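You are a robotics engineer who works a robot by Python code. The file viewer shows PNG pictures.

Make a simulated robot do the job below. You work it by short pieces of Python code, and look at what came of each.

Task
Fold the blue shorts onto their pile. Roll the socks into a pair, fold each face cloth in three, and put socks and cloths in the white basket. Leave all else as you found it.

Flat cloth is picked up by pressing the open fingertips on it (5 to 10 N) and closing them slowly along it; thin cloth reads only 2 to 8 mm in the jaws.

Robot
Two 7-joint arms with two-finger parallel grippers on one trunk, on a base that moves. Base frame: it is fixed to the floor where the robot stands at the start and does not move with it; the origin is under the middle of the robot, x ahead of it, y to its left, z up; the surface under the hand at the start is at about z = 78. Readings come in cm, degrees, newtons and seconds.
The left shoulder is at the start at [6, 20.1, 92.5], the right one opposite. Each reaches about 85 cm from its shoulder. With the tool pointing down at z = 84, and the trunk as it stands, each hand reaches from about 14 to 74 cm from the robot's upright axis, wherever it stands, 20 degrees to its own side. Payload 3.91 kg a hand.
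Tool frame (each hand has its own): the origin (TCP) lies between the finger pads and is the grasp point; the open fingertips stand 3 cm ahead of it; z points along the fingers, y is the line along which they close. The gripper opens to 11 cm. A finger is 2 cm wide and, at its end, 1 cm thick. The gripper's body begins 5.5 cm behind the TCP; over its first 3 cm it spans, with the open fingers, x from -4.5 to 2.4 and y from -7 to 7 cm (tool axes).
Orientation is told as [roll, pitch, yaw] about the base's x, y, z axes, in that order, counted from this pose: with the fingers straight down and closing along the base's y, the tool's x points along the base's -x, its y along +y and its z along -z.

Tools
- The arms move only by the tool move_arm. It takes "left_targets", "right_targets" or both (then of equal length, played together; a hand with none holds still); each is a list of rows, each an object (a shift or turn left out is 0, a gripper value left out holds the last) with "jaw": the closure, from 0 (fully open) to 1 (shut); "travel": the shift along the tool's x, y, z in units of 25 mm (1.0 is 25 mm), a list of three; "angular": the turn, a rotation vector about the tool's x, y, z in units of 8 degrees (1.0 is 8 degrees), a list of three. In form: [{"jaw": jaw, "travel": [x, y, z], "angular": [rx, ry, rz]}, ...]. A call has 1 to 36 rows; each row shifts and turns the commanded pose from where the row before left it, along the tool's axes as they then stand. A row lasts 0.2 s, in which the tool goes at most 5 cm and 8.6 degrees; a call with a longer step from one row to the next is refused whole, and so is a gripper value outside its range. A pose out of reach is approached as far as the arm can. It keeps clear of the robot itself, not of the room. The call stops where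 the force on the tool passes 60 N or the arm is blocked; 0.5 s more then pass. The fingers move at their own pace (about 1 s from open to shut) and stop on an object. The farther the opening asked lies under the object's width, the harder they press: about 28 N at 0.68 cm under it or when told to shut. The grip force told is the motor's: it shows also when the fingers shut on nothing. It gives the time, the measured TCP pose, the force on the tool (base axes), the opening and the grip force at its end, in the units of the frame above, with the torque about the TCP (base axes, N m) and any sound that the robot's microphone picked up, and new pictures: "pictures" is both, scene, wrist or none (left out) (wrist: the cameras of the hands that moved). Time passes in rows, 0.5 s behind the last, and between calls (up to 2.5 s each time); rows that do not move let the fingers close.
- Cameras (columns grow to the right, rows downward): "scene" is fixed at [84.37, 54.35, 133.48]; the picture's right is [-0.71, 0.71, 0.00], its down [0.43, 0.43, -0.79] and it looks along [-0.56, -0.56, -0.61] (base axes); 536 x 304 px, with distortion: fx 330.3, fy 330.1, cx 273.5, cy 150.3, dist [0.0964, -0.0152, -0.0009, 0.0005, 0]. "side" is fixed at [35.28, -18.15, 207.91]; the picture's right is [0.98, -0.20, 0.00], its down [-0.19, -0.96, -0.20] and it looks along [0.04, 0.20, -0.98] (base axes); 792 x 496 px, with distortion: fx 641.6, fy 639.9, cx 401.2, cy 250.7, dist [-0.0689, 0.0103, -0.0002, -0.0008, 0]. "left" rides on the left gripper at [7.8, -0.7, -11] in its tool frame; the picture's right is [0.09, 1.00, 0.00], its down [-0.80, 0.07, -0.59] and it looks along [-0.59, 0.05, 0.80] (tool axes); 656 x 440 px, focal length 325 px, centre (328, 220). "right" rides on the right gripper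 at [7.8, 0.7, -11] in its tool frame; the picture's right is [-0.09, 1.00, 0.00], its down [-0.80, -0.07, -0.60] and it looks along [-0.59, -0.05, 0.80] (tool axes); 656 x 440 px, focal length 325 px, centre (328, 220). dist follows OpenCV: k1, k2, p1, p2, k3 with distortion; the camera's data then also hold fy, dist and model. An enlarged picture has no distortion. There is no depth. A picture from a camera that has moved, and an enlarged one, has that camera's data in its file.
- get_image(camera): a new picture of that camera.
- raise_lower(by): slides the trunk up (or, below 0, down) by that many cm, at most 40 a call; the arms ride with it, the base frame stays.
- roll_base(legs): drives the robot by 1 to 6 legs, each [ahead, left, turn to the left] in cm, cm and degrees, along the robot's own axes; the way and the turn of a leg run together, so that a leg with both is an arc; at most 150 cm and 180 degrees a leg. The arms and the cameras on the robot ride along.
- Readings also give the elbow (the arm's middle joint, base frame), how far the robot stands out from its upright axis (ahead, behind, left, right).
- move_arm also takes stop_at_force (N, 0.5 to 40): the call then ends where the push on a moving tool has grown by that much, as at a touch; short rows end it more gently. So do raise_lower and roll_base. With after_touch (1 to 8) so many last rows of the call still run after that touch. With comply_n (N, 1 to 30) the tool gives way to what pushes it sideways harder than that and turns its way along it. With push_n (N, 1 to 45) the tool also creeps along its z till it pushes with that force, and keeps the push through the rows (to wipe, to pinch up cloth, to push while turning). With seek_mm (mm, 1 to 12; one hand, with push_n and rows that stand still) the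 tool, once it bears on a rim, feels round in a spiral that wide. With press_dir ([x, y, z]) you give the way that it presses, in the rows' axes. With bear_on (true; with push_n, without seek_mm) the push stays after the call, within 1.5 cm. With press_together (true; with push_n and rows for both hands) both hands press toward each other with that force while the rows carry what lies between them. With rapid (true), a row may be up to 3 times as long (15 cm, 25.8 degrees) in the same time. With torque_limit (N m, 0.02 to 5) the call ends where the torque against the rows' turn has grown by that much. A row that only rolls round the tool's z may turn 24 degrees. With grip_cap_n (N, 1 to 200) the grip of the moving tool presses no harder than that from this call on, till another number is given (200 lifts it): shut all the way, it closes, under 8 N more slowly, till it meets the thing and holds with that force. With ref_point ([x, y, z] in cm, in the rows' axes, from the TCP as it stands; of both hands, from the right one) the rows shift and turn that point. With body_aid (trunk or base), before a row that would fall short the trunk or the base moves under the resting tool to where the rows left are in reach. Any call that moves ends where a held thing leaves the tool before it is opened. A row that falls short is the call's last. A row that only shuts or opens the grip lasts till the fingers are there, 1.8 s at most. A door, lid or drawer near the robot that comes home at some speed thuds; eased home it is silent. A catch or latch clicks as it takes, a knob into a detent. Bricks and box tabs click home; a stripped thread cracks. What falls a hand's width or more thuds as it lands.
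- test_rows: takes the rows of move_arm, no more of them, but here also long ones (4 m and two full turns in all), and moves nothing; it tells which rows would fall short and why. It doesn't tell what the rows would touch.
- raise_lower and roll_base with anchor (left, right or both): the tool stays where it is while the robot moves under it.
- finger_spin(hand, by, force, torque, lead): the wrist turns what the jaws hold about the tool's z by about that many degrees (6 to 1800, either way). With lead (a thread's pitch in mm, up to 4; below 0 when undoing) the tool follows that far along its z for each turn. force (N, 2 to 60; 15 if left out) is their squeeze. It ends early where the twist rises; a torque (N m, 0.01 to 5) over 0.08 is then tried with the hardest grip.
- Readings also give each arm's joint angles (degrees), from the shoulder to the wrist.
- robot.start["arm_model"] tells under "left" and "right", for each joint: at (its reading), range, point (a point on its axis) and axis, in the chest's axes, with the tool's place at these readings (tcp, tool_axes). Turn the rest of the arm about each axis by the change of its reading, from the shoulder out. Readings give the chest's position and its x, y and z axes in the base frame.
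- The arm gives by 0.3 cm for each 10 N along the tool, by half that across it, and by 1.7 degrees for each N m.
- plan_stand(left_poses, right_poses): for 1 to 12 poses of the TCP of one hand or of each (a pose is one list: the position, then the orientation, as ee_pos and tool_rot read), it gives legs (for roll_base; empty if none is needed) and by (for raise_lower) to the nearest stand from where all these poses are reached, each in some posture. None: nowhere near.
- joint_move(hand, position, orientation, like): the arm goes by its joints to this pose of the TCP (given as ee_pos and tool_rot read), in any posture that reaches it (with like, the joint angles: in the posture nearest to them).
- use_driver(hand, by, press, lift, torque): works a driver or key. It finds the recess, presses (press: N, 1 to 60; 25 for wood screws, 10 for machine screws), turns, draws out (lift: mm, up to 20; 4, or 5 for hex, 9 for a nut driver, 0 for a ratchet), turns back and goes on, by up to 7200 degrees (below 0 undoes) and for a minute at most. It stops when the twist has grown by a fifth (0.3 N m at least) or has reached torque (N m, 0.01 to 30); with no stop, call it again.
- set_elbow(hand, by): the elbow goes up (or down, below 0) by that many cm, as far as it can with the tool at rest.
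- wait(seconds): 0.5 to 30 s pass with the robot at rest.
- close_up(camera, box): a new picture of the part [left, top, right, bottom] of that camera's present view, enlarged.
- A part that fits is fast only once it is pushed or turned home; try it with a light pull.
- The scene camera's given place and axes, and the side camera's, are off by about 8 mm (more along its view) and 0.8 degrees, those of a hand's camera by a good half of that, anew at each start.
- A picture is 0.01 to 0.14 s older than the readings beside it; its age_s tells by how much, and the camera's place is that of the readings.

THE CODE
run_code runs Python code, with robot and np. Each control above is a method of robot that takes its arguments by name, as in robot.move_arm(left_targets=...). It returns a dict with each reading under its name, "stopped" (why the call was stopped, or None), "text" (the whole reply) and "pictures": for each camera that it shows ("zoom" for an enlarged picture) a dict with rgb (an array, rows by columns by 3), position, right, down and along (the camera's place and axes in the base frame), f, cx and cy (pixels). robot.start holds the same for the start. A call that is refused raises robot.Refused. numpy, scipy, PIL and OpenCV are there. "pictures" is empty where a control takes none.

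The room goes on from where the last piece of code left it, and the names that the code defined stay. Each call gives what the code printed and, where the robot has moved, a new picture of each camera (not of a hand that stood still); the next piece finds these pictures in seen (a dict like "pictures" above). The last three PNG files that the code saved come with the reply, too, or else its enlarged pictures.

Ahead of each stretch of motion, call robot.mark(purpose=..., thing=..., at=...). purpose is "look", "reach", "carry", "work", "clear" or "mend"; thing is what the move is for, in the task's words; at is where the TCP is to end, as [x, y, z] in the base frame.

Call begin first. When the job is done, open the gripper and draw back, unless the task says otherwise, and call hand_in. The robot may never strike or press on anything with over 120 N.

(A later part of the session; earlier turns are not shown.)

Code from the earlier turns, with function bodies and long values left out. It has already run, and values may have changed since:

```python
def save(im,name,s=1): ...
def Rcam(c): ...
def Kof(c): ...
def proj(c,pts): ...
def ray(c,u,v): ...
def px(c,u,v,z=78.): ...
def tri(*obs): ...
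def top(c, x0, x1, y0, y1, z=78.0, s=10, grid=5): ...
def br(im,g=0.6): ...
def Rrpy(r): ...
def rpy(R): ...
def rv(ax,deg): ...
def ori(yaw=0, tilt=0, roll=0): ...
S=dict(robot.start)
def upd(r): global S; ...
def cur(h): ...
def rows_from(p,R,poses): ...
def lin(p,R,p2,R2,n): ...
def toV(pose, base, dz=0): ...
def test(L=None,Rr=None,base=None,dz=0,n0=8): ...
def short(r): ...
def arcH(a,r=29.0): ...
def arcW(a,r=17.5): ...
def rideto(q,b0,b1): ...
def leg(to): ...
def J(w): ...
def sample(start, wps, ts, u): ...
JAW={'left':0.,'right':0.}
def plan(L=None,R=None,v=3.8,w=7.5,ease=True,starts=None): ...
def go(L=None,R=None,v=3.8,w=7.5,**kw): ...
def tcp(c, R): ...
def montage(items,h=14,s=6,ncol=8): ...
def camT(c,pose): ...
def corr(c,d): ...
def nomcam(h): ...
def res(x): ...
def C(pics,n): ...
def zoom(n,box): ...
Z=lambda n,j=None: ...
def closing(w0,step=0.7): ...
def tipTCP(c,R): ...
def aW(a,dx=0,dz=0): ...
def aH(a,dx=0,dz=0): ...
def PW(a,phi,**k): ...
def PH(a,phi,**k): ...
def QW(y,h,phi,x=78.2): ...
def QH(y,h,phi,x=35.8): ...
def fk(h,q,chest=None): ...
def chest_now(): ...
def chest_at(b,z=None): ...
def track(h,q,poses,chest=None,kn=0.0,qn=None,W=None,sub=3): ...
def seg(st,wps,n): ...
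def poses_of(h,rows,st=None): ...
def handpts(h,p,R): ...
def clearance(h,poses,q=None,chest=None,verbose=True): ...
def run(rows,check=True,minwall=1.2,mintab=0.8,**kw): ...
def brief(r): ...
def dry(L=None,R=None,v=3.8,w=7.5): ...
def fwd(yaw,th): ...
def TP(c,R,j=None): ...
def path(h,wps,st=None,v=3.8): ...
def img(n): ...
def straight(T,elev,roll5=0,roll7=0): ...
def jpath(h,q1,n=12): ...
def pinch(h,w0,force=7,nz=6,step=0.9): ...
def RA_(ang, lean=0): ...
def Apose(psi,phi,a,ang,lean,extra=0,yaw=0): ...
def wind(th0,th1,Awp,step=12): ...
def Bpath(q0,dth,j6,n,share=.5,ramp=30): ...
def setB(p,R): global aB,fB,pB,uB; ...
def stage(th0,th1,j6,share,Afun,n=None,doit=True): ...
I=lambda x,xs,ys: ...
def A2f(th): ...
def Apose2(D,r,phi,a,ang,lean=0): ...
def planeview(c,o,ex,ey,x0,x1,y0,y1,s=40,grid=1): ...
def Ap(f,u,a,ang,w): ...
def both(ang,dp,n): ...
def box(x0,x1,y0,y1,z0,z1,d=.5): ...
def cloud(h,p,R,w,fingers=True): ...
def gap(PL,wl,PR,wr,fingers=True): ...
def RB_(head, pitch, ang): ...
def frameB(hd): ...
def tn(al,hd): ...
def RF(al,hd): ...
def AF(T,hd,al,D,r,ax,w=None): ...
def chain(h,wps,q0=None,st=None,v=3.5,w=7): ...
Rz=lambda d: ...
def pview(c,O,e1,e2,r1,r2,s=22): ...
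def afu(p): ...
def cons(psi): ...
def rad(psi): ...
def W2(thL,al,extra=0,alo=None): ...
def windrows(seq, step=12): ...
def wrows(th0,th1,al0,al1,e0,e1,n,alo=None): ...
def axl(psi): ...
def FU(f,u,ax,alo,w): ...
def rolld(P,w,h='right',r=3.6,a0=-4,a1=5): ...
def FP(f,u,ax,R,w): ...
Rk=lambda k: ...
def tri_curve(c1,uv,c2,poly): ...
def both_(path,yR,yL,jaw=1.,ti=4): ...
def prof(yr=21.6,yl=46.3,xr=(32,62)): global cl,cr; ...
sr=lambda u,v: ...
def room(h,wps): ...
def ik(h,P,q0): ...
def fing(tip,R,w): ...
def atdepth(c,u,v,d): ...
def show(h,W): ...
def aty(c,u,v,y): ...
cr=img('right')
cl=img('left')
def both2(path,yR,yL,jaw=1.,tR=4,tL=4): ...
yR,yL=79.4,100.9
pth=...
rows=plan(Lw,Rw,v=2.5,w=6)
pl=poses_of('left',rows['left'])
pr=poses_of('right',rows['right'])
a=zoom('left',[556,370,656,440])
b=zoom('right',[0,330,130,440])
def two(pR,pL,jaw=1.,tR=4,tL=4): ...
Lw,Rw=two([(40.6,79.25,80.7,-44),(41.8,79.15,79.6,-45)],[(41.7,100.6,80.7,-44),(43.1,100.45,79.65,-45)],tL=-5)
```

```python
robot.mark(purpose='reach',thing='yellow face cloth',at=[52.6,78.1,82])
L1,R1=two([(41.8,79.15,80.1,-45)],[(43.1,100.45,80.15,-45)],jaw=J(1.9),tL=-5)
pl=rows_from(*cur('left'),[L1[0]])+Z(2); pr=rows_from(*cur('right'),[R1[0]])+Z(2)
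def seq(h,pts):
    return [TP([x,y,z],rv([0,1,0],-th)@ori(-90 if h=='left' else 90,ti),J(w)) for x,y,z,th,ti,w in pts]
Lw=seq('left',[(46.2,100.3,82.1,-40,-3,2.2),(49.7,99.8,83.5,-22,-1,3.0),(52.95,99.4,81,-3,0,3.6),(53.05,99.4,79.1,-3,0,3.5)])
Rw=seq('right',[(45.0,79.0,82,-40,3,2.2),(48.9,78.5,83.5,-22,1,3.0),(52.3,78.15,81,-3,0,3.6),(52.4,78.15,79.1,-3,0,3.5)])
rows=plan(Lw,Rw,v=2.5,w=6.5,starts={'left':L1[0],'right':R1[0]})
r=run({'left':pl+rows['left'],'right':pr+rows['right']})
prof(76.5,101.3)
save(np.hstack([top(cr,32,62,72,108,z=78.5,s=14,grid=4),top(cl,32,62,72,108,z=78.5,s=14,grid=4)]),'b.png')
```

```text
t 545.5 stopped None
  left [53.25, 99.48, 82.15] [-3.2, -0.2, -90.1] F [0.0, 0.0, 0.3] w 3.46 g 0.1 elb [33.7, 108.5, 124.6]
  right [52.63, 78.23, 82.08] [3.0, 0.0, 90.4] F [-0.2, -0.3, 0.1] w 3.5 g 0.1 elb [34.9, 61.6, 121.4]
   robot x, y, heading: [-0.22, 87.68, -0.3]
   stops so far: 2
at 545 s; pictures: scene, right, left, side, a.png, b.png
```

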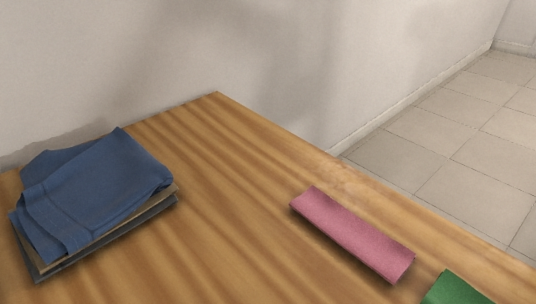

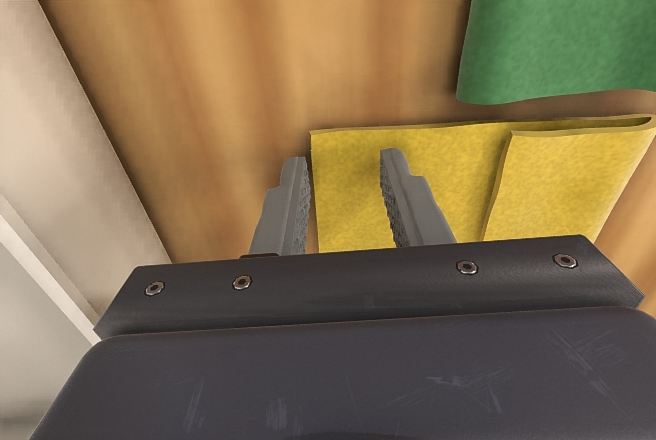

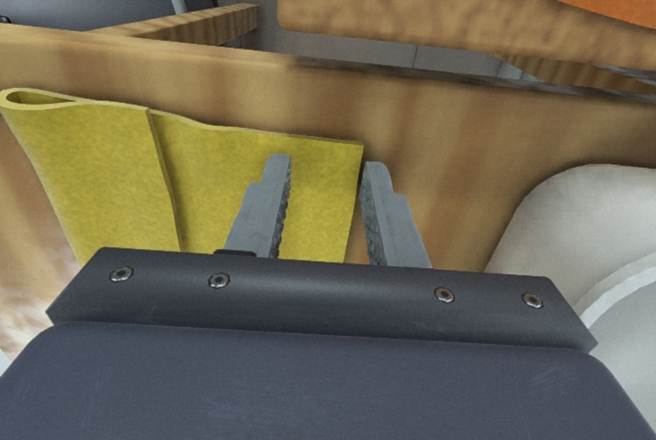

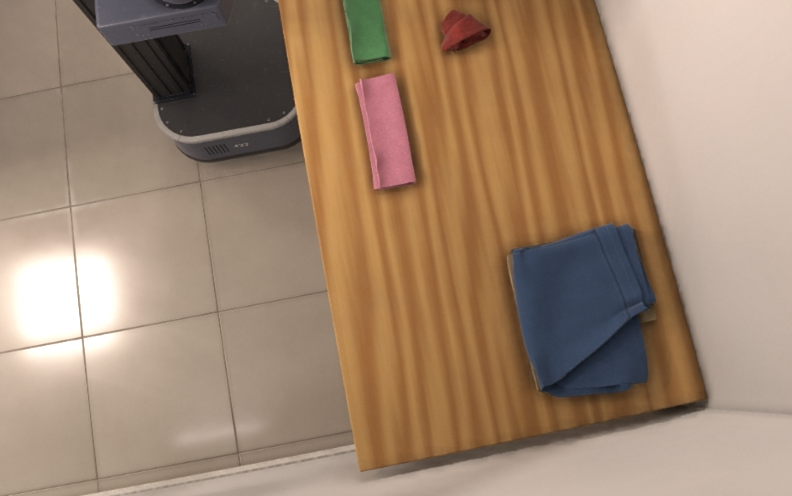

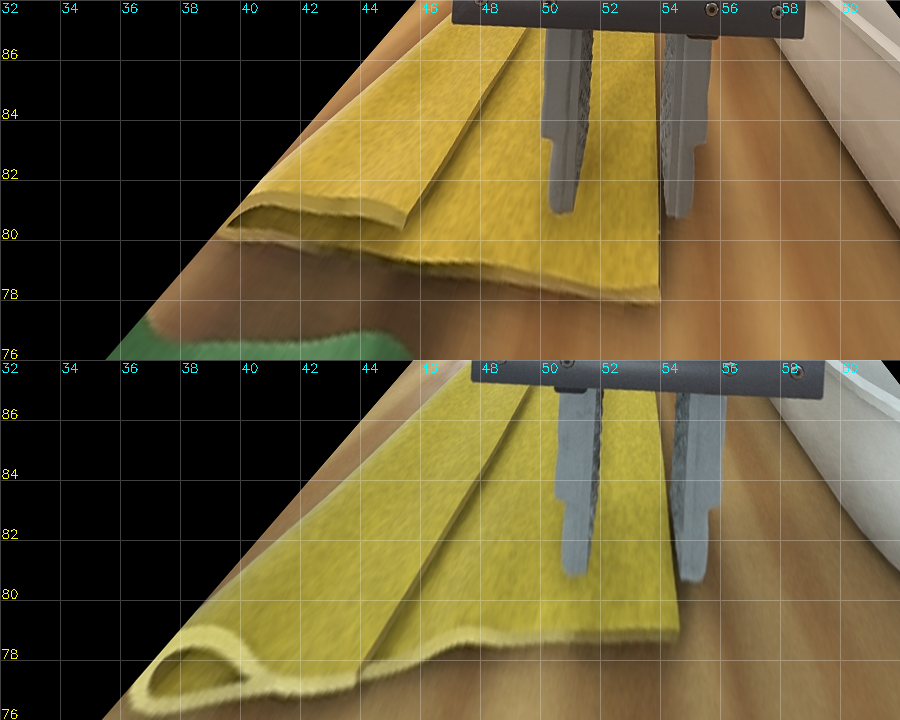

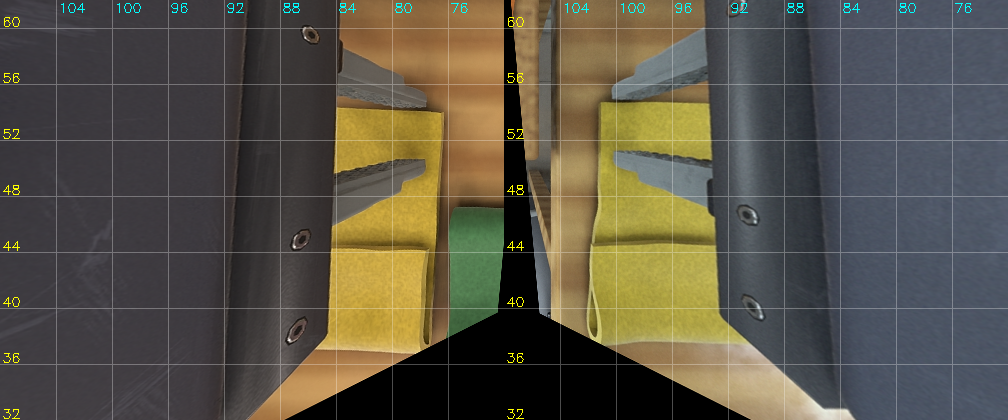

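```python
rows=Z(5)+[dict(travel=[0,0,0],angular=[0,0,0],jaw=J(w)) for w in (2.9,2.3,1.7)]+Z(2,1.0)
r=run({'left':rows,'right':rows},push_n=6)
prof(76.5,101.3,(40,62))
```

```text
t 553.0 stopped None
  left [53.19, 99.42, 81.37] [-2.7, -0.2, -90.1] F [-0.2, 0.6, 6.4] w 0.59 g 4.0 elb [34.0, 108.4, 124.2]
  right [52.59, 78.3, 81.31] [3.0, 0.1, 90.4] F [0.1, -0.6, 6.2] w 0.66 g 3.4 elb [35.2, 61.8, 121.0]
   robot x, y, heading: [-0.22, 87.68, -0.3]
   stops so far: 2
at 553 s; pictures: scene, right, left, side, a.png
```

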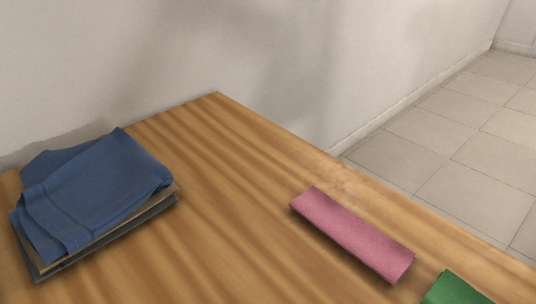

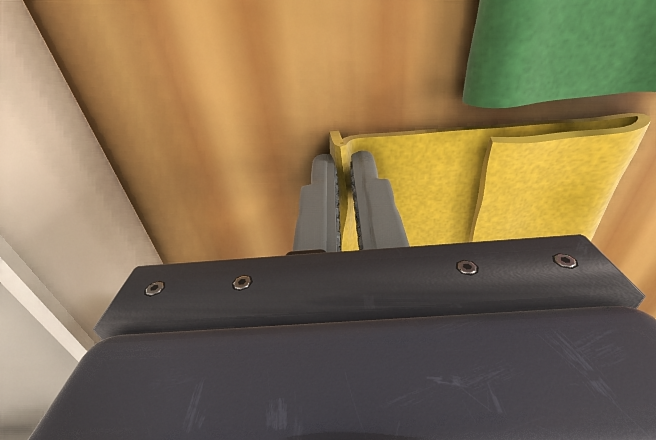

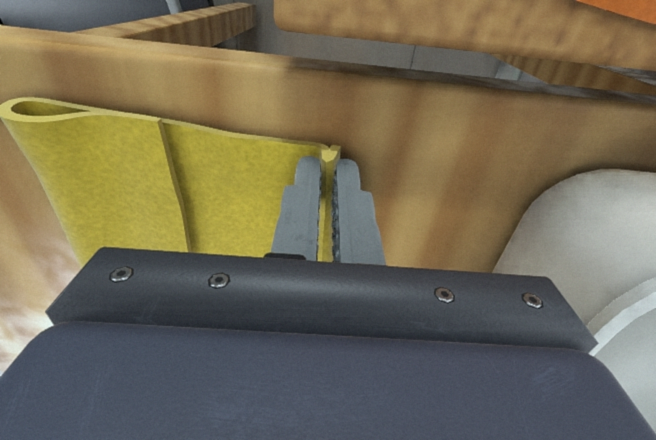

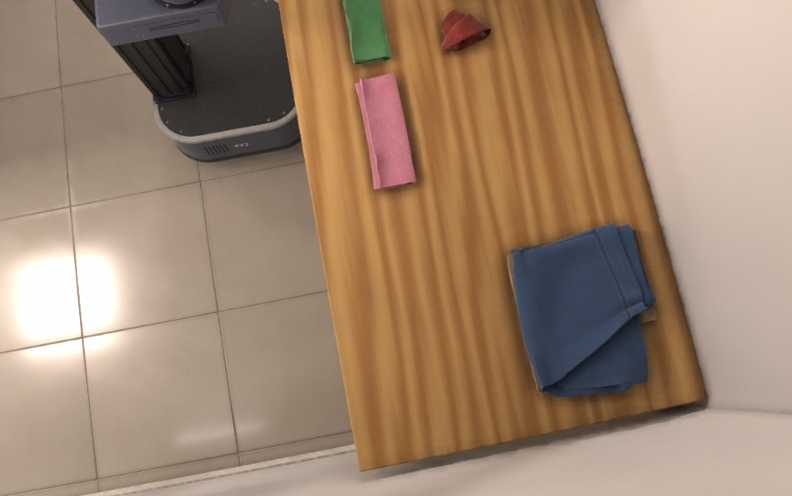

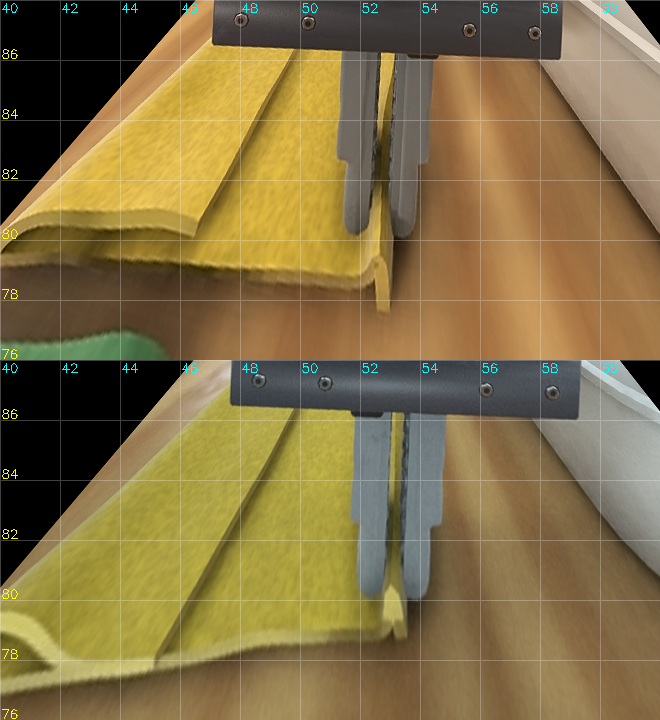

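```python
rel=[(-1.6,81,8),(-4.7,82.8,19),(-8.2,82.4,30),(-10.4,80.9,35),(-11.5,79.9,35)]
yr=[78.35,78.5,78.7,78.8,78.85]; yl=[99.45,99.6,99.75,99.85,99.9]
Lw,Rw=two([(52.43+d,y,z,th) for (d,z,th),y in zip(rel,yr)],[(53.05+d,y,z,th) for (d,z,th),y in zip(rel,yl)],tR=0,tL=0)
dry(Lw,Rw,v=2,w=6)
robot.mark(purpose='work',thing='yellow face cloth',at=[39.2,78.85,82.4])
r=go(Lw,Rw,v=2,w=6)
prof(77,101.7,(32,54))
save(np.hstack([top(cr,32,56,72,108,z=79,s=14,grid=4),top(cl,32,56,72,108,z=79,s=14,grid=4)]),'b.png')
```

```text
10 rows every row is in reach
  left wall 99.0 table 4.8 err 0.0 jointroom 16 q [-59.  67. -49. 136. -15. -33. -40.] elb [ 21.9  87.1 126.9]
  right wall 90.8 table 4.8 err 0.0 jointroom 17 q [ -20.   51.    2.  135. -136.   45.   62.] elb [ 30.6  68.7 128.5]
t 555.5 stopped None
  left [39.79, 99.92, 82.27] [34.8, -0.2, -90.0] F [1.7, -0.2, -0.5] w 0.59 g 4.1 elb [22.0, 86.9, 126.8]
  right [39.12, 78.83, 82.26] [-35.0, -0.2, 90.0] F [-0.3, -0.7, 0.2] w 0.42 g 28.1 elb [30.5, 68.5, 128.4]
   robot x, y, heading: [-0.22, 87.68, -0.3]
   stops so far: 2
at 556 s; pictures: scene, right, left, side, a.png, b.png
```

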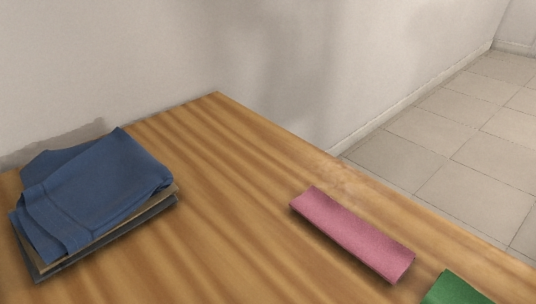

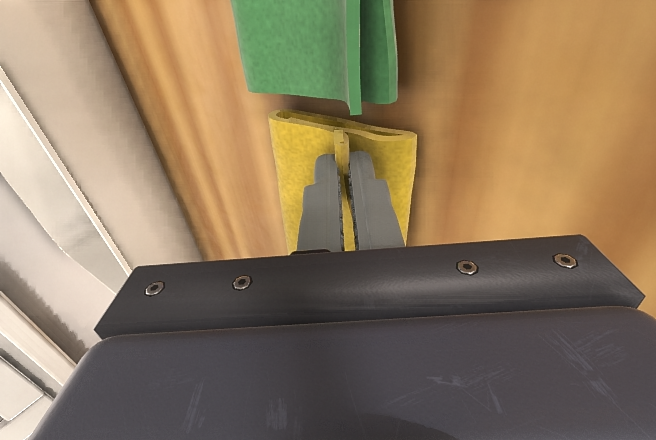

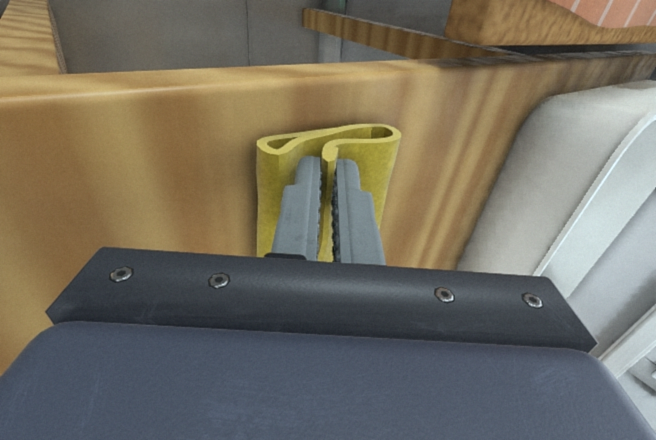

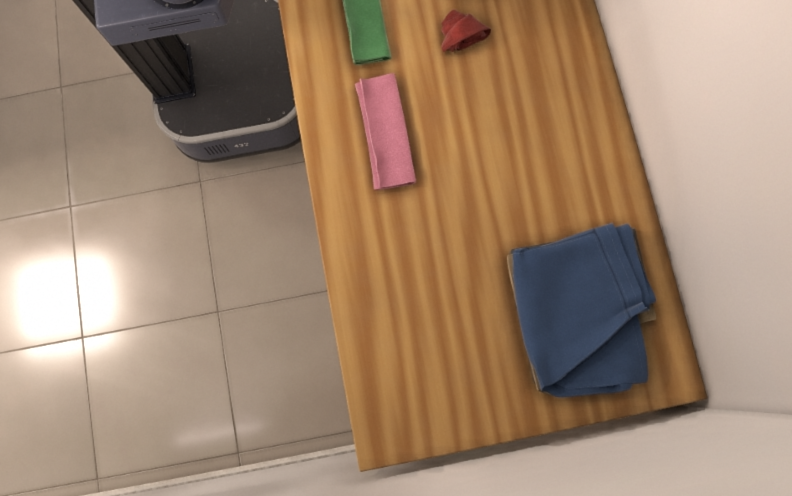

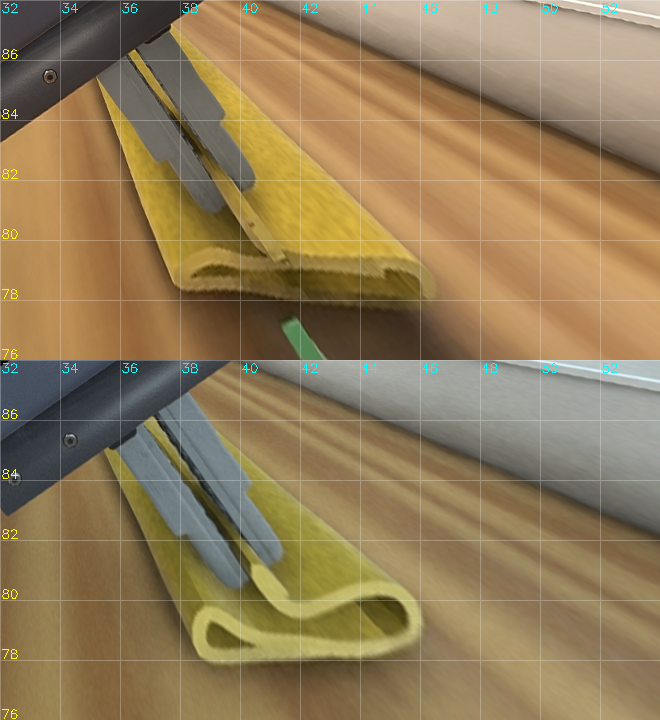

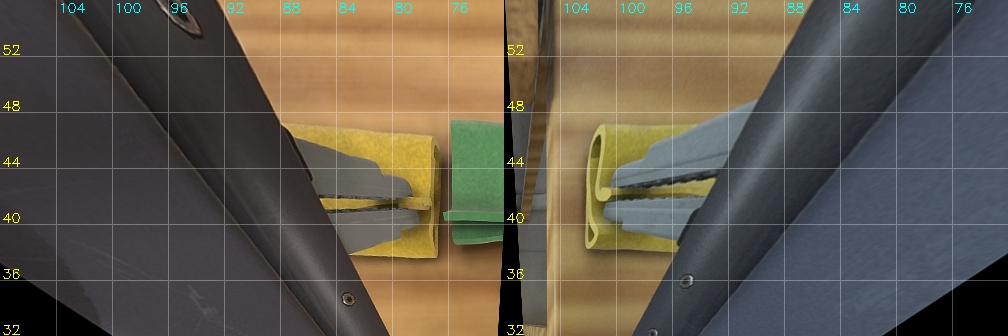

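```python
print(S['left_joint angles'],S['right_joint angles'])
def camat(h,p,rp,ref):
    p0,R0_=cur(h); R=Rrpy(rp); T=R@R0_.T
    c=dict(ref); c['position']=np.array(p)+T@(np.array(ref['position'])-p0)
    for k in('right','down','along'): c[k]=T@np.array(ref[k])
    return c
cl=img('left')
c1=camat('left',[45.21,100.19,81.77],[-45.1,3.6,-93.5],cl); c2=camat('left',[40.95,100.53,83.59],[-40.3,5.4,-94.6],cl)
print('leg foot',px(c1,529,75,0),px(c1,528,95,0),px(c2,516,87,0),px(c2,516,103,0))
print('base front',px(c1,491,68,5),px(c1,456,70,25),px(c1,470,30,5),px(c1,330,5,25),px(c1,330,5,20))
sd=img('side'); print('base',[px(sd,u,v,z) for u,v,z in((155,115,22),(190,145,22),(298,118,22),(200,160,5),(300,143,5),(165,100,22),(193,95,22))])
for b in ([0,84],[6,80],[10,75],[12,70]):
    print(b)
print(robot.plan_stand(left_poses=[[78,93.7,82.5,0,0,0]],right_poses=[[78,72.9,82.5,0,0,0]])['text'])
```

```text
[-58.7, 67.4, -49.8, 136.6, -15.8, -33.3, -39.6] [-20.1, 51.5, 2.0, 134.5, -136.5, 44.9, 62.5]
leg foot [ 29.74 101.26   0.  ] [31.1  97.16  0.  ] [ 30.61 101.12   0.  ] [31.79 97.67  0.  ]
base front [ 22.67 101.8    5.  ] [ 23.52 101.78  25.  ] [ 15.3  108.85   5.  ] [-11.11 110.89  25.  ] [-16.   111.19  20.  ]
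base [array([-24.34,  75.91,  22.  ]), array([-14.62,  63.82,  22.  ]), array([19.53, 66.15, 22.  ]), array([-16.5 ,  65.35,   5.  ]), array([17.37, 64.85,  5.  ]), array([-20.68,  80.34,  22.  ]), array([-11.75,  80.26,  22.  ])]
[0, 84]
[6, 80]
[10, 75]
[12, 70]
legs: [[30.0, -22.5, 0.0]]
by: 0.0
at 556 s; pictures: scene, side
```

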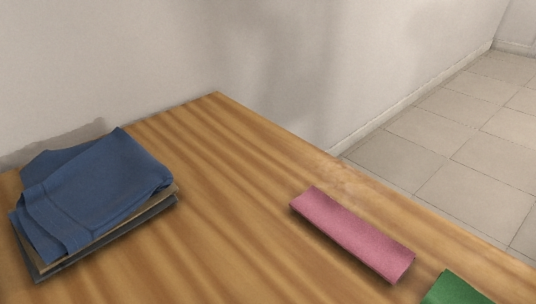

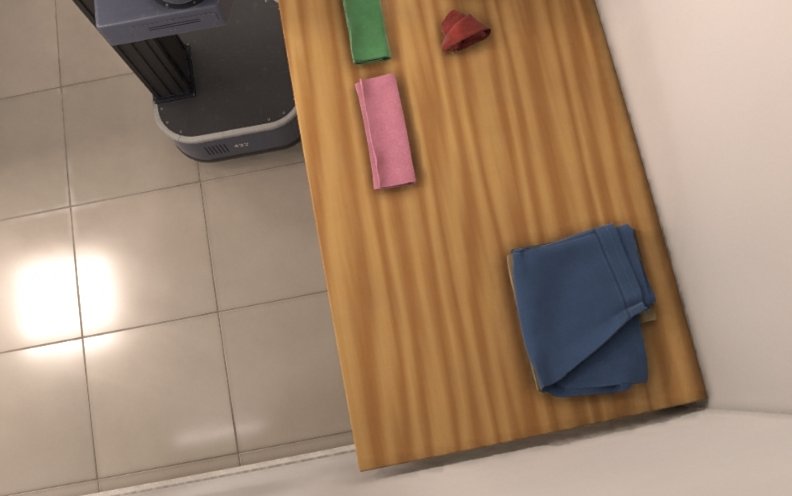

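```python
xr,xl=40.93,41.55
L1=seq('left',[(xl-0.1,99.9,80.6,35,0,2.2)]); R1=seq('right',[(xr-0.1,78.85,80.6,35,0,2.2)])
pl=rows_from(*cur('left'),L1)+Z(2); pr=rows_from(*cur('right'),R1)+Z(2)
Lw=seq('left',[(xl-2.6,99.9,81.5,29,0,2.2),(xl-3.8,99.9,84,21,0,2.4)])+[TP([37.5,102,89],fwd(-68,8),J(3.2)),TP([36,106,93],ori(-35,0),J(4.5))]
Rw=seq('right',[(xr-2.6,78.85,81.5,29,0,2.2),(xr-3.8,78.85,84,21,0,2.4)])+[TP([39.5,77.5,89],fwd(90,10),J(5.5)),TP([44,75,93],fwd(90,0),J(9))]
rows=plan(Lw,Rw,v=2.8,w=7,starts={'left':L1[0],'right':R1[0]})
RL,RR=pl+rows['left'],pr+rows['right']
print(robot.test_rows(left_targets=RL,right_targets=RR)['text'])
robot.mark(purpose='clear',thing='yellow face cloth',at=[44,75,96])
r=upd(robot.move_arm(left_targets=RL,right_targets=RR)); JAW['left']=J(4.5); JAW['right']=J(9); brief(r)
print(S['left_joint angles'],S['right_joint angles'])
cr=img('right'); cl=img('left')
save(np.hstack([top(cr,32,56,70,106,z=79.5,s=14,grid=4),top(cl,32,56,70,106,z=79.5,s=14,grid=4)]),'b.png')
```

```text
every row is in reach
t 559.0 stopped None
  left [36.02, 105.88, 95.97] [0.2, 0.1, -34.6] F [0.1, 0.1, -0.2] w 4.38 g 0.1 elb [14.0, 111.5, 138.1]
  right [44.05, 74.92, 95.97] [0.1, -0.2, 89.9] F [-0.3, -0.4, -0.3] w 8.99 g 0.1 elb [23.0, 58.8, 133.3]
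   robot x, y, heading: [-0.22, 87.68, -0.3]
   stops so far: 2
[-42.7, 18.9, -38.0, 121.3, -12.0, 46.2, -19.9] [-5.3, 31.1, 14.3, 103.0, -31.5, 57.6, -52.5]
at 559 s; pictures: scene, right, left, side, b.png
```

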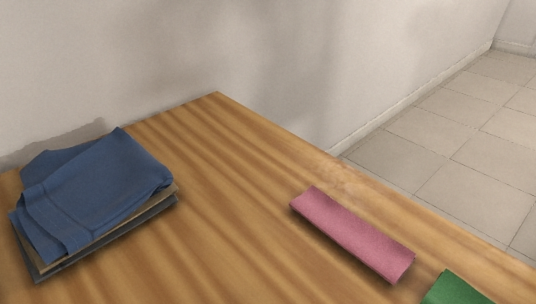

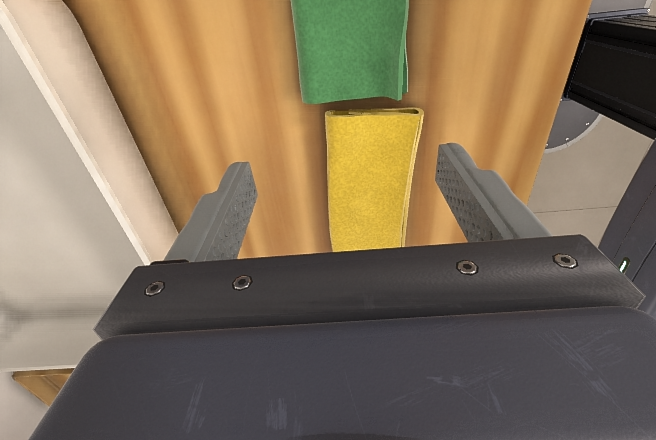

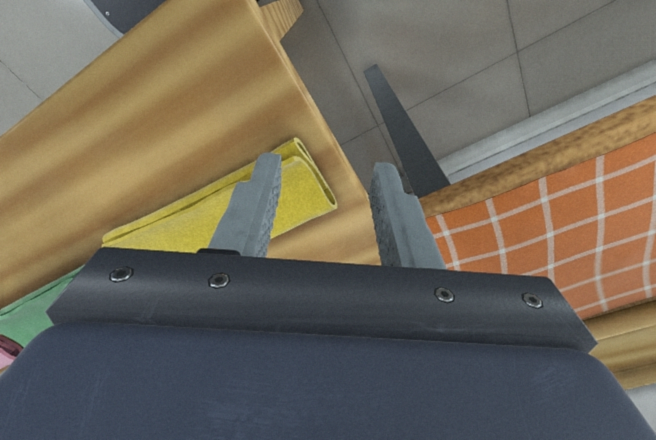

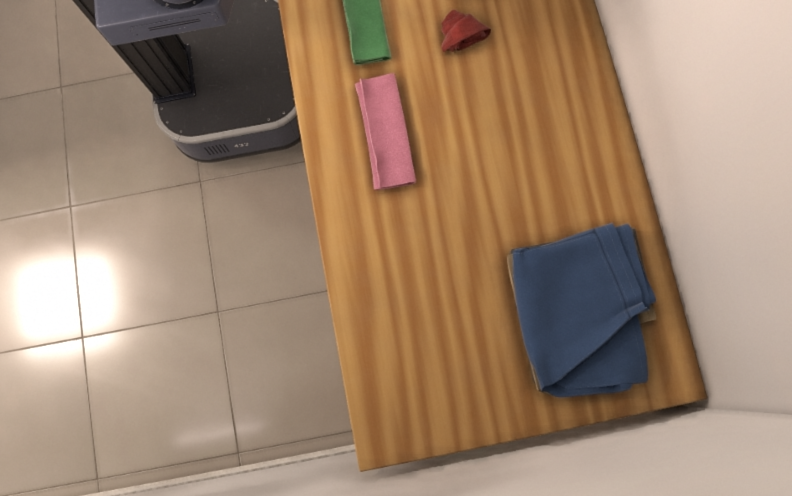

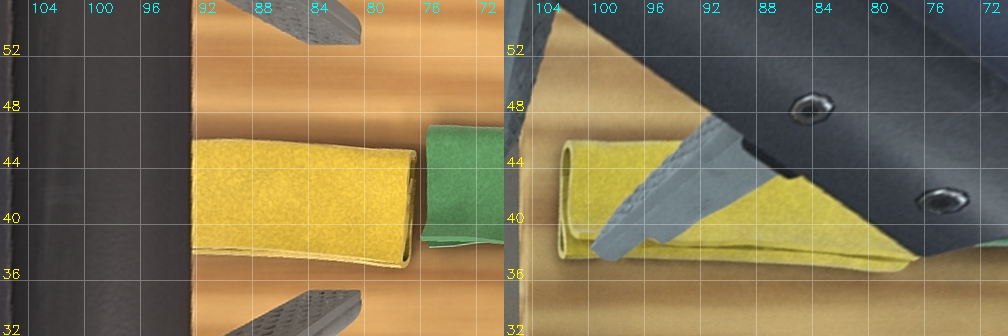

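```python
def longrows(h,poses,off):
    return rows_from(*cur(h),[(np.array(p)+off,R) for p,R,*_ in poses])
def tst(base,L=None,R=None):
    b=S['robot x, y, heading']; off=np.array([b[0]-base[0],b[1]-base[1],0.]); kw={}
    if L: kw['left_targets']=longrows('left',L,off)
    if R: kw['right_targets']=longrows('right',R,off)
    return robot.test_rows(**kw)['text'][:420]
def ends(x,yc,z,half=9.5,lean=0,inw=0):
    # fingers point inward by inw degrees, forward by lean
    return TP([x,yc+half,z],rv([1,0,0],-inw)@ori(0,lean)),TP([x,yc-half,z],rv([1,0,0],inw)@ori(0,lean))
for base in ([10,68],[8,68]):
    print('BASE',base)
    for name,yc,xp in (('yellow',89.3,78),('green',63,69.3),('pink',34,73)):
        st=[ends(42,yc,92,10.5),ends(42,yc,78.8,10.5,0,12),ends(42,yc,92),ends(60,83.3,93,lean=8),ends(xp,83.3,90,lean=12),ends(xp,83.3,80,lean=12)]
        print(name,tst(base,[s[0] for s in st],[s[1] for s in st]))
    Rw=[TP([62,53.5,88],fwd(90,0)),TP([62,53.5,79],fwd(90,0)),TP([64,56,93],fwd(90,10)),TP([80,73,92],fwd(90,30)),TP([87,73,80.5],fwd(90,35))]
    print('socks',tst(base,None,Rw))
print(ends(42,0,80,10,0,12)[0][1][:,2])
```

```text
BASE [10, 68]
yellow every row is in reach
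green every row is in reach
pink every row is in reach
socks every row is in reach
BASE [8, 68]
yellow every row is in reach
green every row is in reach
pink every row is in reach
socks every row is in reach
[ 0.         -0.20791169 -0.9781476 ]
at 559 s; pictures: scene, side
```

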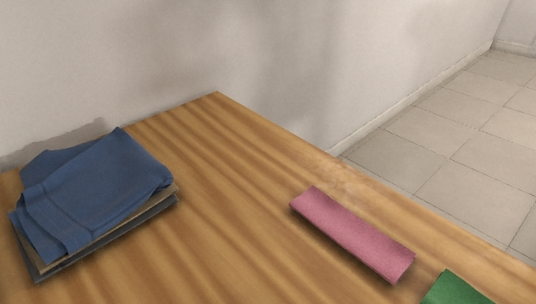

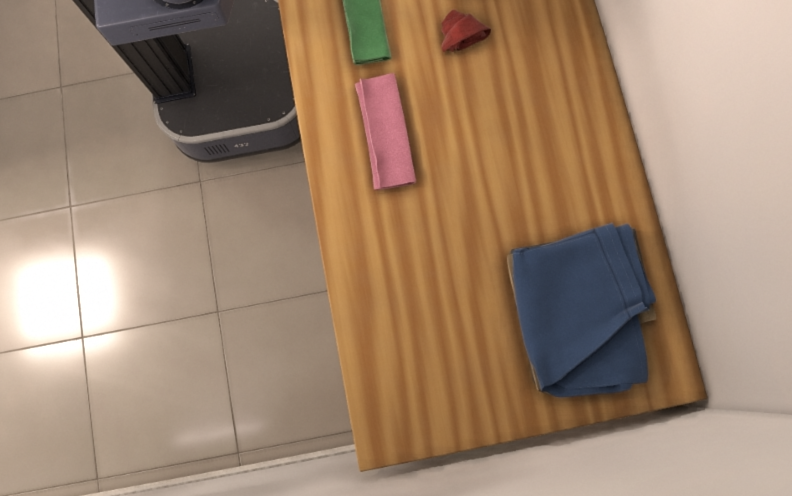

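```python
sd=img('side'); sc=img('scene')
print(tri((sd,248,161),(sc,416,156)),tri((sd,248,161),(sc,421,130)),tri((sd,241,147),(sc,421,130)))
for z in (82,86,90): print(z,px(sd,248,161,z),px(sd,255,70,z),px(sc,416,156,z),px(sc,480,195,z),px(sc,525,215,z))
cr=img('right'); save(br(cr,0.6),'a.png',1.3)
```

```text
(array([12.44, 32.56, 80.06]), [0.32, 0.32]) (array([13.08, 30.81, 87.1 ]), [1.41, 1.41]) (array([13.13, 32.19, 88.16]), [0.05, 0.05])
82 [12.97 31.5  82.  ] [17.24 51.63 82.  ] [14.75 33.54 82.  ] [17.65 48.63 82.  ] [17.23 56.3  82.  ]
86 [13.68 29.93 86.  ] [17.82 49.41 86.  ] [20.22 35.16 86.  ] [22.89 49.06 86.  ] [22.5  56.13 86.  ]
90 [14.38 28.35 90.  ] [18.39 47.2  90.  ] [25.68 36.79 90.  ] [28.12 49.5  90.  ] [27.77 55.95 90.  ]
at 559 s; pictures: a.png
```

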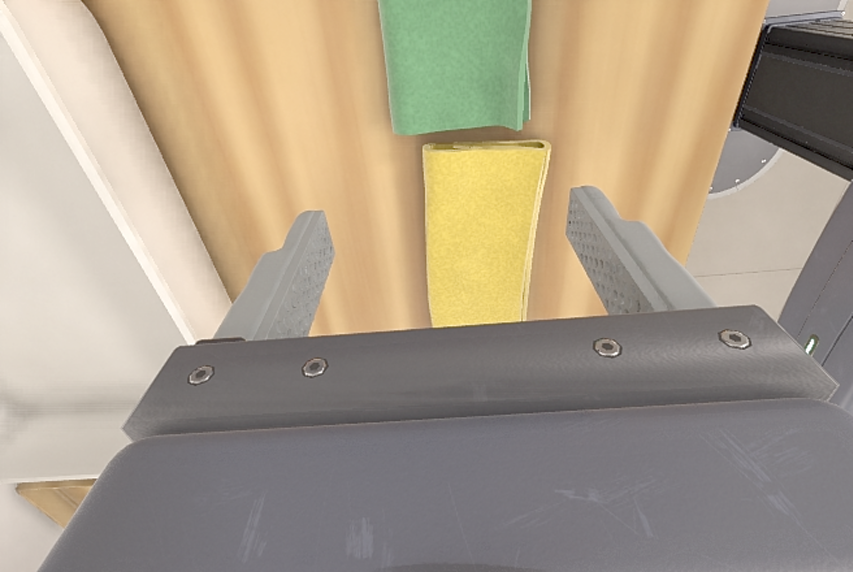

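```python
for base in ([4.5,68.5],):
    for name,yc,xp,ln in (('yellow',89.3,77.5,20),('yellow',89.3,77.5,17),('green',63,68.8,8),('pink',34,69,8)):
        st=[ends(42,yc,92,10.5),ends(42,yc,78.8,10.5,0,12),ends(42,yc,92),ends(60,83.3,93,lean=8),ends(xp,83.3,90,lean=ln),ends(xp,83.3,80,lean=ln)]
        print(name,ln,tst(base,[s[0] for s in st],[s[1] for s in st]))
    for ti,tx,ty,hd in((45,87,74,10),(42,86.5,74,10),(40,86,74,10),(42,86.5,77,12)):
        Rw=[TP([62,50,88],ori(90,ti)),TP([62,54.5,79],ori(90,ti)),TP([63,57,95],ori(70,ti)),TP([tx-4,ty,92],ori(hd,ti)),TP([tx,ty,79.6],ori(hd,ti))]
        print('socks',ti,tx,ty,tst(base,None,Rw))
```

```text
yellow 20 every row is in reach
yellow 17 right hand would fall short: row 5, 6 (row 5: joint 4 at its end (1 is at the shoulder); short by 1.0 cm and 0.0 degrees; no clear posture reaches the last pose from here; it does with the base 10.0 cm ahead and 0.0 to the left; it does with the tool turned by [20.0, -21.0, 6.0] degrees about the base axes; with body_aid the robot looks for a place from which the rows are in reach)
green 8 every row is in reach
pink 8 every row is in reach
socks 45 87 74 every row is in reach
socks 42 86.5 74 right hand would fall short: row 5 (row 5: joint 4 at its end (1 is at the shoulder); short by 0.6 cm and 0.0 degrees; the last pose is in reach with the trunk moved by -5.0 cm; with body_aid the robot looks for a place from which the rows are in reach)
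socks 40 86 74 right hand would fall short: row 5 (row 5: joint 4 at its end (1 is at the shoulder); short by 0.9 cm and 0.0 degrees; the last pose is in reach with the trunk moved by -5.0 cm; with body_aid the robot looks for a place from which the rows are in reach)
socks 42 86.5 77 right hand would fall short: row 5 (row 5: joint 4 at its end (1 is at the shoulder); short by 3.3 cm and 0.0 degrees; no clear posture reaches the last pose from here; it does with the base 10.0 cm ahead and 0.0 to the left; with body_aid the robot looks for a place from which the rows are in reach)
at 559 s; pictures: scene, side
```

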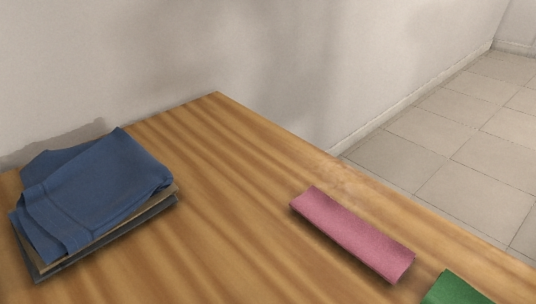

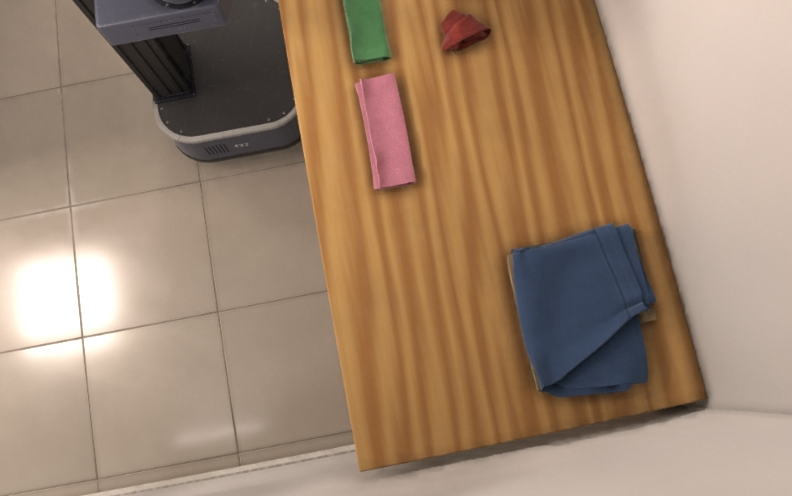

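```python
def tst(base,L=None,R=None):
    b=S['robot x, y, heading']; T=rv([0,0,1],b[2]-base[2]); kw={}
    f=lambda P:(T@(np.array(P[0])-np.array([base[0],base[1],0]))+np.array([b[0],b[1],0]),T@P[1])
    if L: kw['left_targets']=rows_from(*cur('left'),[f(P) for P in L])
    if R: kw['right_targets']=rows_from(*cur('right'),[f(P) for P in R])
    return robot.test_rows(**kw)['text'][:200]
for base in ([4.5,67.5,10],[4.5,67.5,13]):
    print(base)
    for name,yc,xp,ln in (('yellow',89.3,78,14),('yellow',89.3,78,18),('green',63,69,0),('pink',34,69,5)):
        st=[ends(42,yc,92,10.5),ends(42,yc,78.8,10.5,0,12),ends(42,yc,92),ends(60,83.3,93,lean=8),ends(xp,83.3,90,lean=ln),ends(xp,83.3,80,lean=ln)]
        print(name,ln,tst(base,[s[0] for s in st],[s[1] for s in st]))
    for ti,tx,ty,hd in((40,87,75,10),(36,87,75,10),(40,87.5,77,12)):
        Rw=[TP([62,50,88],ori(90,ti)),TP([62,54.5,79],ori(90,ti)),TP([63,57,95],ori(70,ti)),TP([tx-4,ty,92],ori(hd,ti)),TP([tx,ty,79.6],ori(hd,ti))]
        print('socks',ti,tx,ty,tst(base,None,Rw))
```

```text
[4.5, 67.5, 10]
yellow 14 left hand would fall short: row 5, 6 (row 5: joint 4 at its end (1 is at the shoulder); short by 0.9 cm and 0.0 degrees; no clear posture reaches the last pose from here; it does with the base 10.0 cm
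yellow 18 every row is in reach
green 0 every row is in reach
pink 5 every row is in reach
socks 40 87 75 every row is in reach
socks 36 87 75 every row is in reach
socks 40 87.5 77 every row is in reach
[4.5, 67.5, 13]
yellow 14 left hand would fall short: row 5, 6 (row 5: joint 4 at its end (1 is at the shoulder); short by 2.2 cm and 1.0 degrees; no clear posture reaches the last pose from here; it does with the base 10.0 cm
yellow 18 every row is in reach
green 0 every row is in reach
pink 5 every row is in reach
socks 40 87 75 every row is in reach
socks 36 87 75 every row is in reach
socks 40 87.5 77 every row is in reach
at 559 s; pictures: scene, side
```

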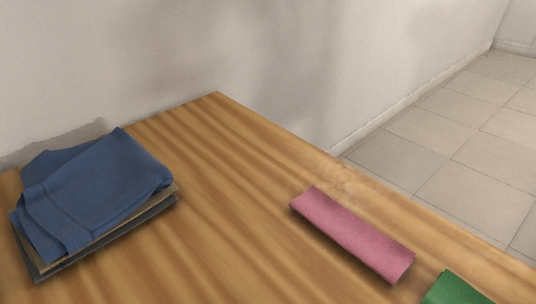

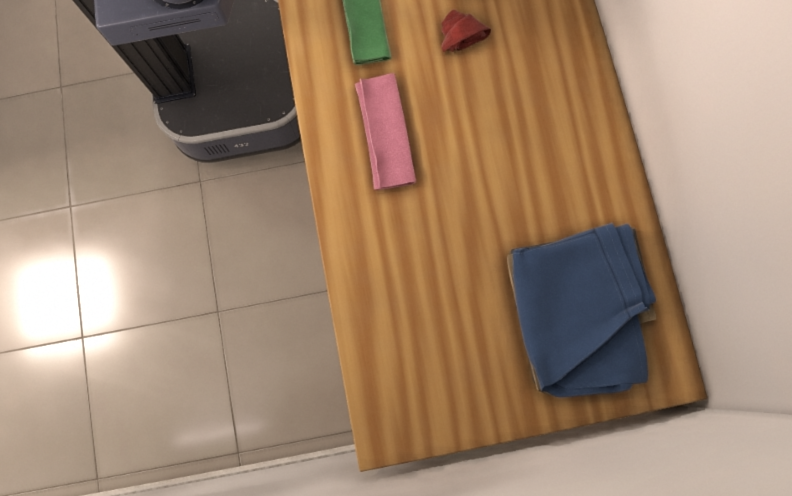

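```python
b0=S['robot x, y, heading']
l1=leg([-0.2,73,0]); S['robot x, y, heading']=[-0.2,73,0]; l2=leg([4.5,67.5,8]); S['robot x, y, heading']=b0
print(l1,l2)
robot.mark(purpose='reach',thing='socks',at=[62,53,81.5])
r=upd(robot.roll_base(legs=[l1,l2])); brief(r); print(S['chest position'],S['stands out'])
cr=img('right'); sd=zoom('side',[425,0,505,60]); save(br(sd,0.7),'a.png',1.2)
save(br(cr,0.7),'b.png',1.3)
```

```text
[0.058432104436281294, -14.679914101729201, 0.3] [4.308389339040592, -5.819183550361402, 8.0]
t 561.3 stopped None
  left [37.66, 90.6, 95.93] [0.2, 0.1, -26.4] F [0.1, 0.0, -0.1] w 4.38 g 0.1 elb [15.0, 92.9, 138.1]
  right [50.12, 61.14, 95.94] [0.1, -0.1, 98.3] F [-0.2, -0.1, -0.3] w 8.99 g 0.1 elb [31.6, 42.1, 133.3]
   robot x, y, heading: [4.45, 66.98, 8.2]
   stops so far: 2
[4.67, 67.11, 105.49] [50.0, 29.0, 30.0, 36.0]
at 561 s; pictures: scene, right, left, side, a.png, b.png
```

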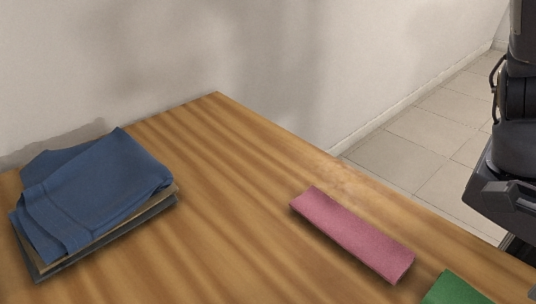

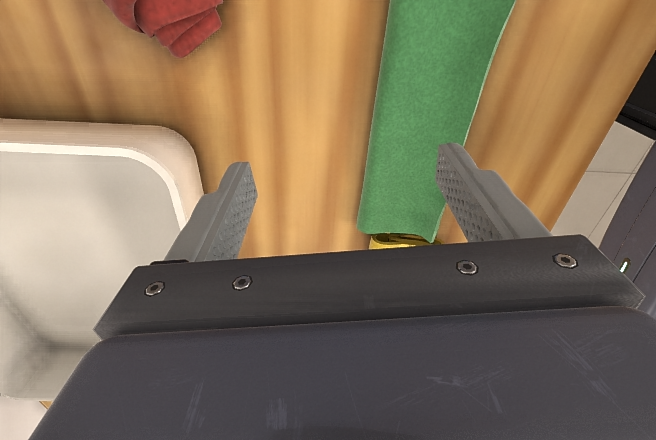

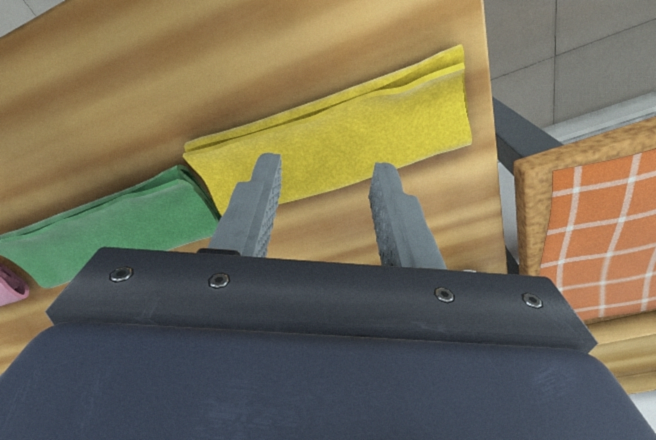

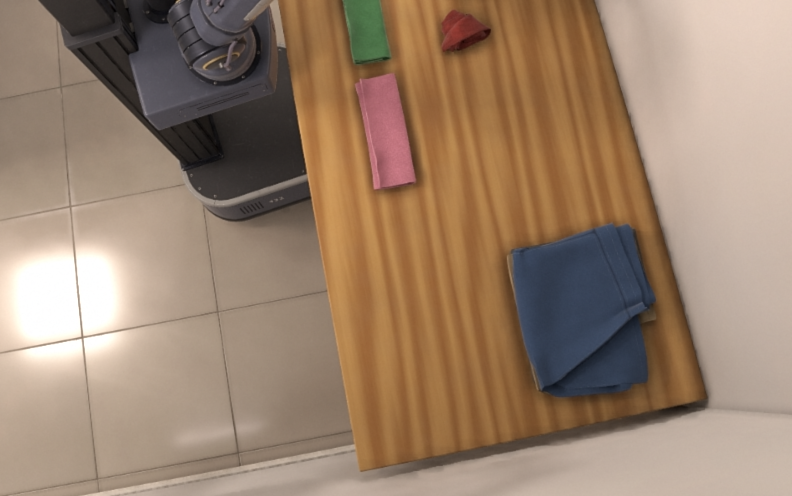

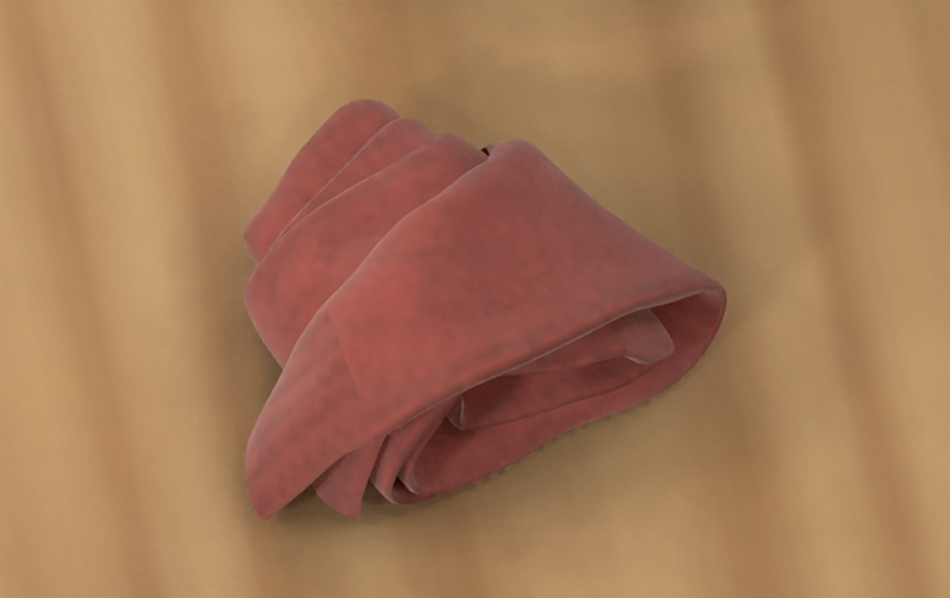

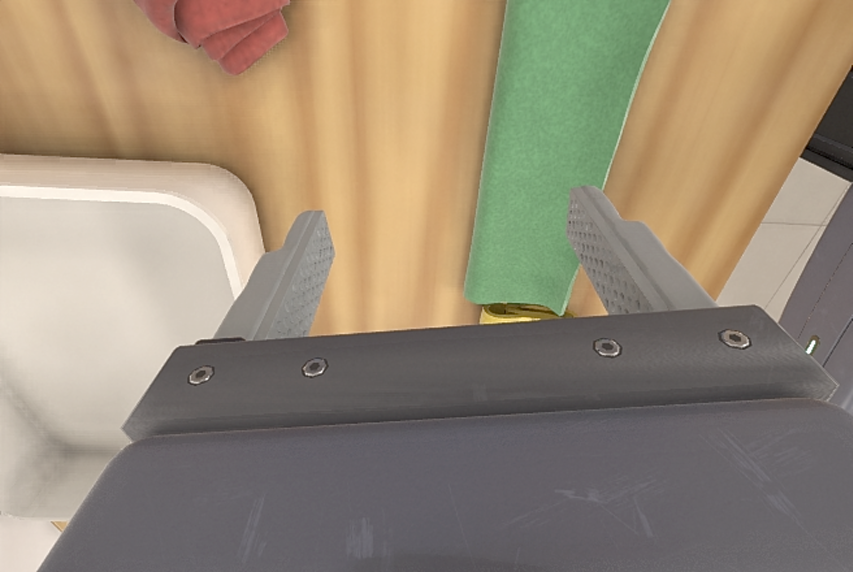

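```python
save(np.hstack([br(dict(rgb=top(sd,54,71,45,62,z=80,s=34,grid=1)),0.7),br(dict(rgb=top(cr,54,71,45,62,z=80,s=34,grid=1)),0.7)]),'a.png')
cl=img('left'); save(np.hstack([top(cl,34,50,70,106,z=79.3,s=22,grid=2)]),'b.png')
```

```text
at 561 s; pictures: a.png, b.png
```

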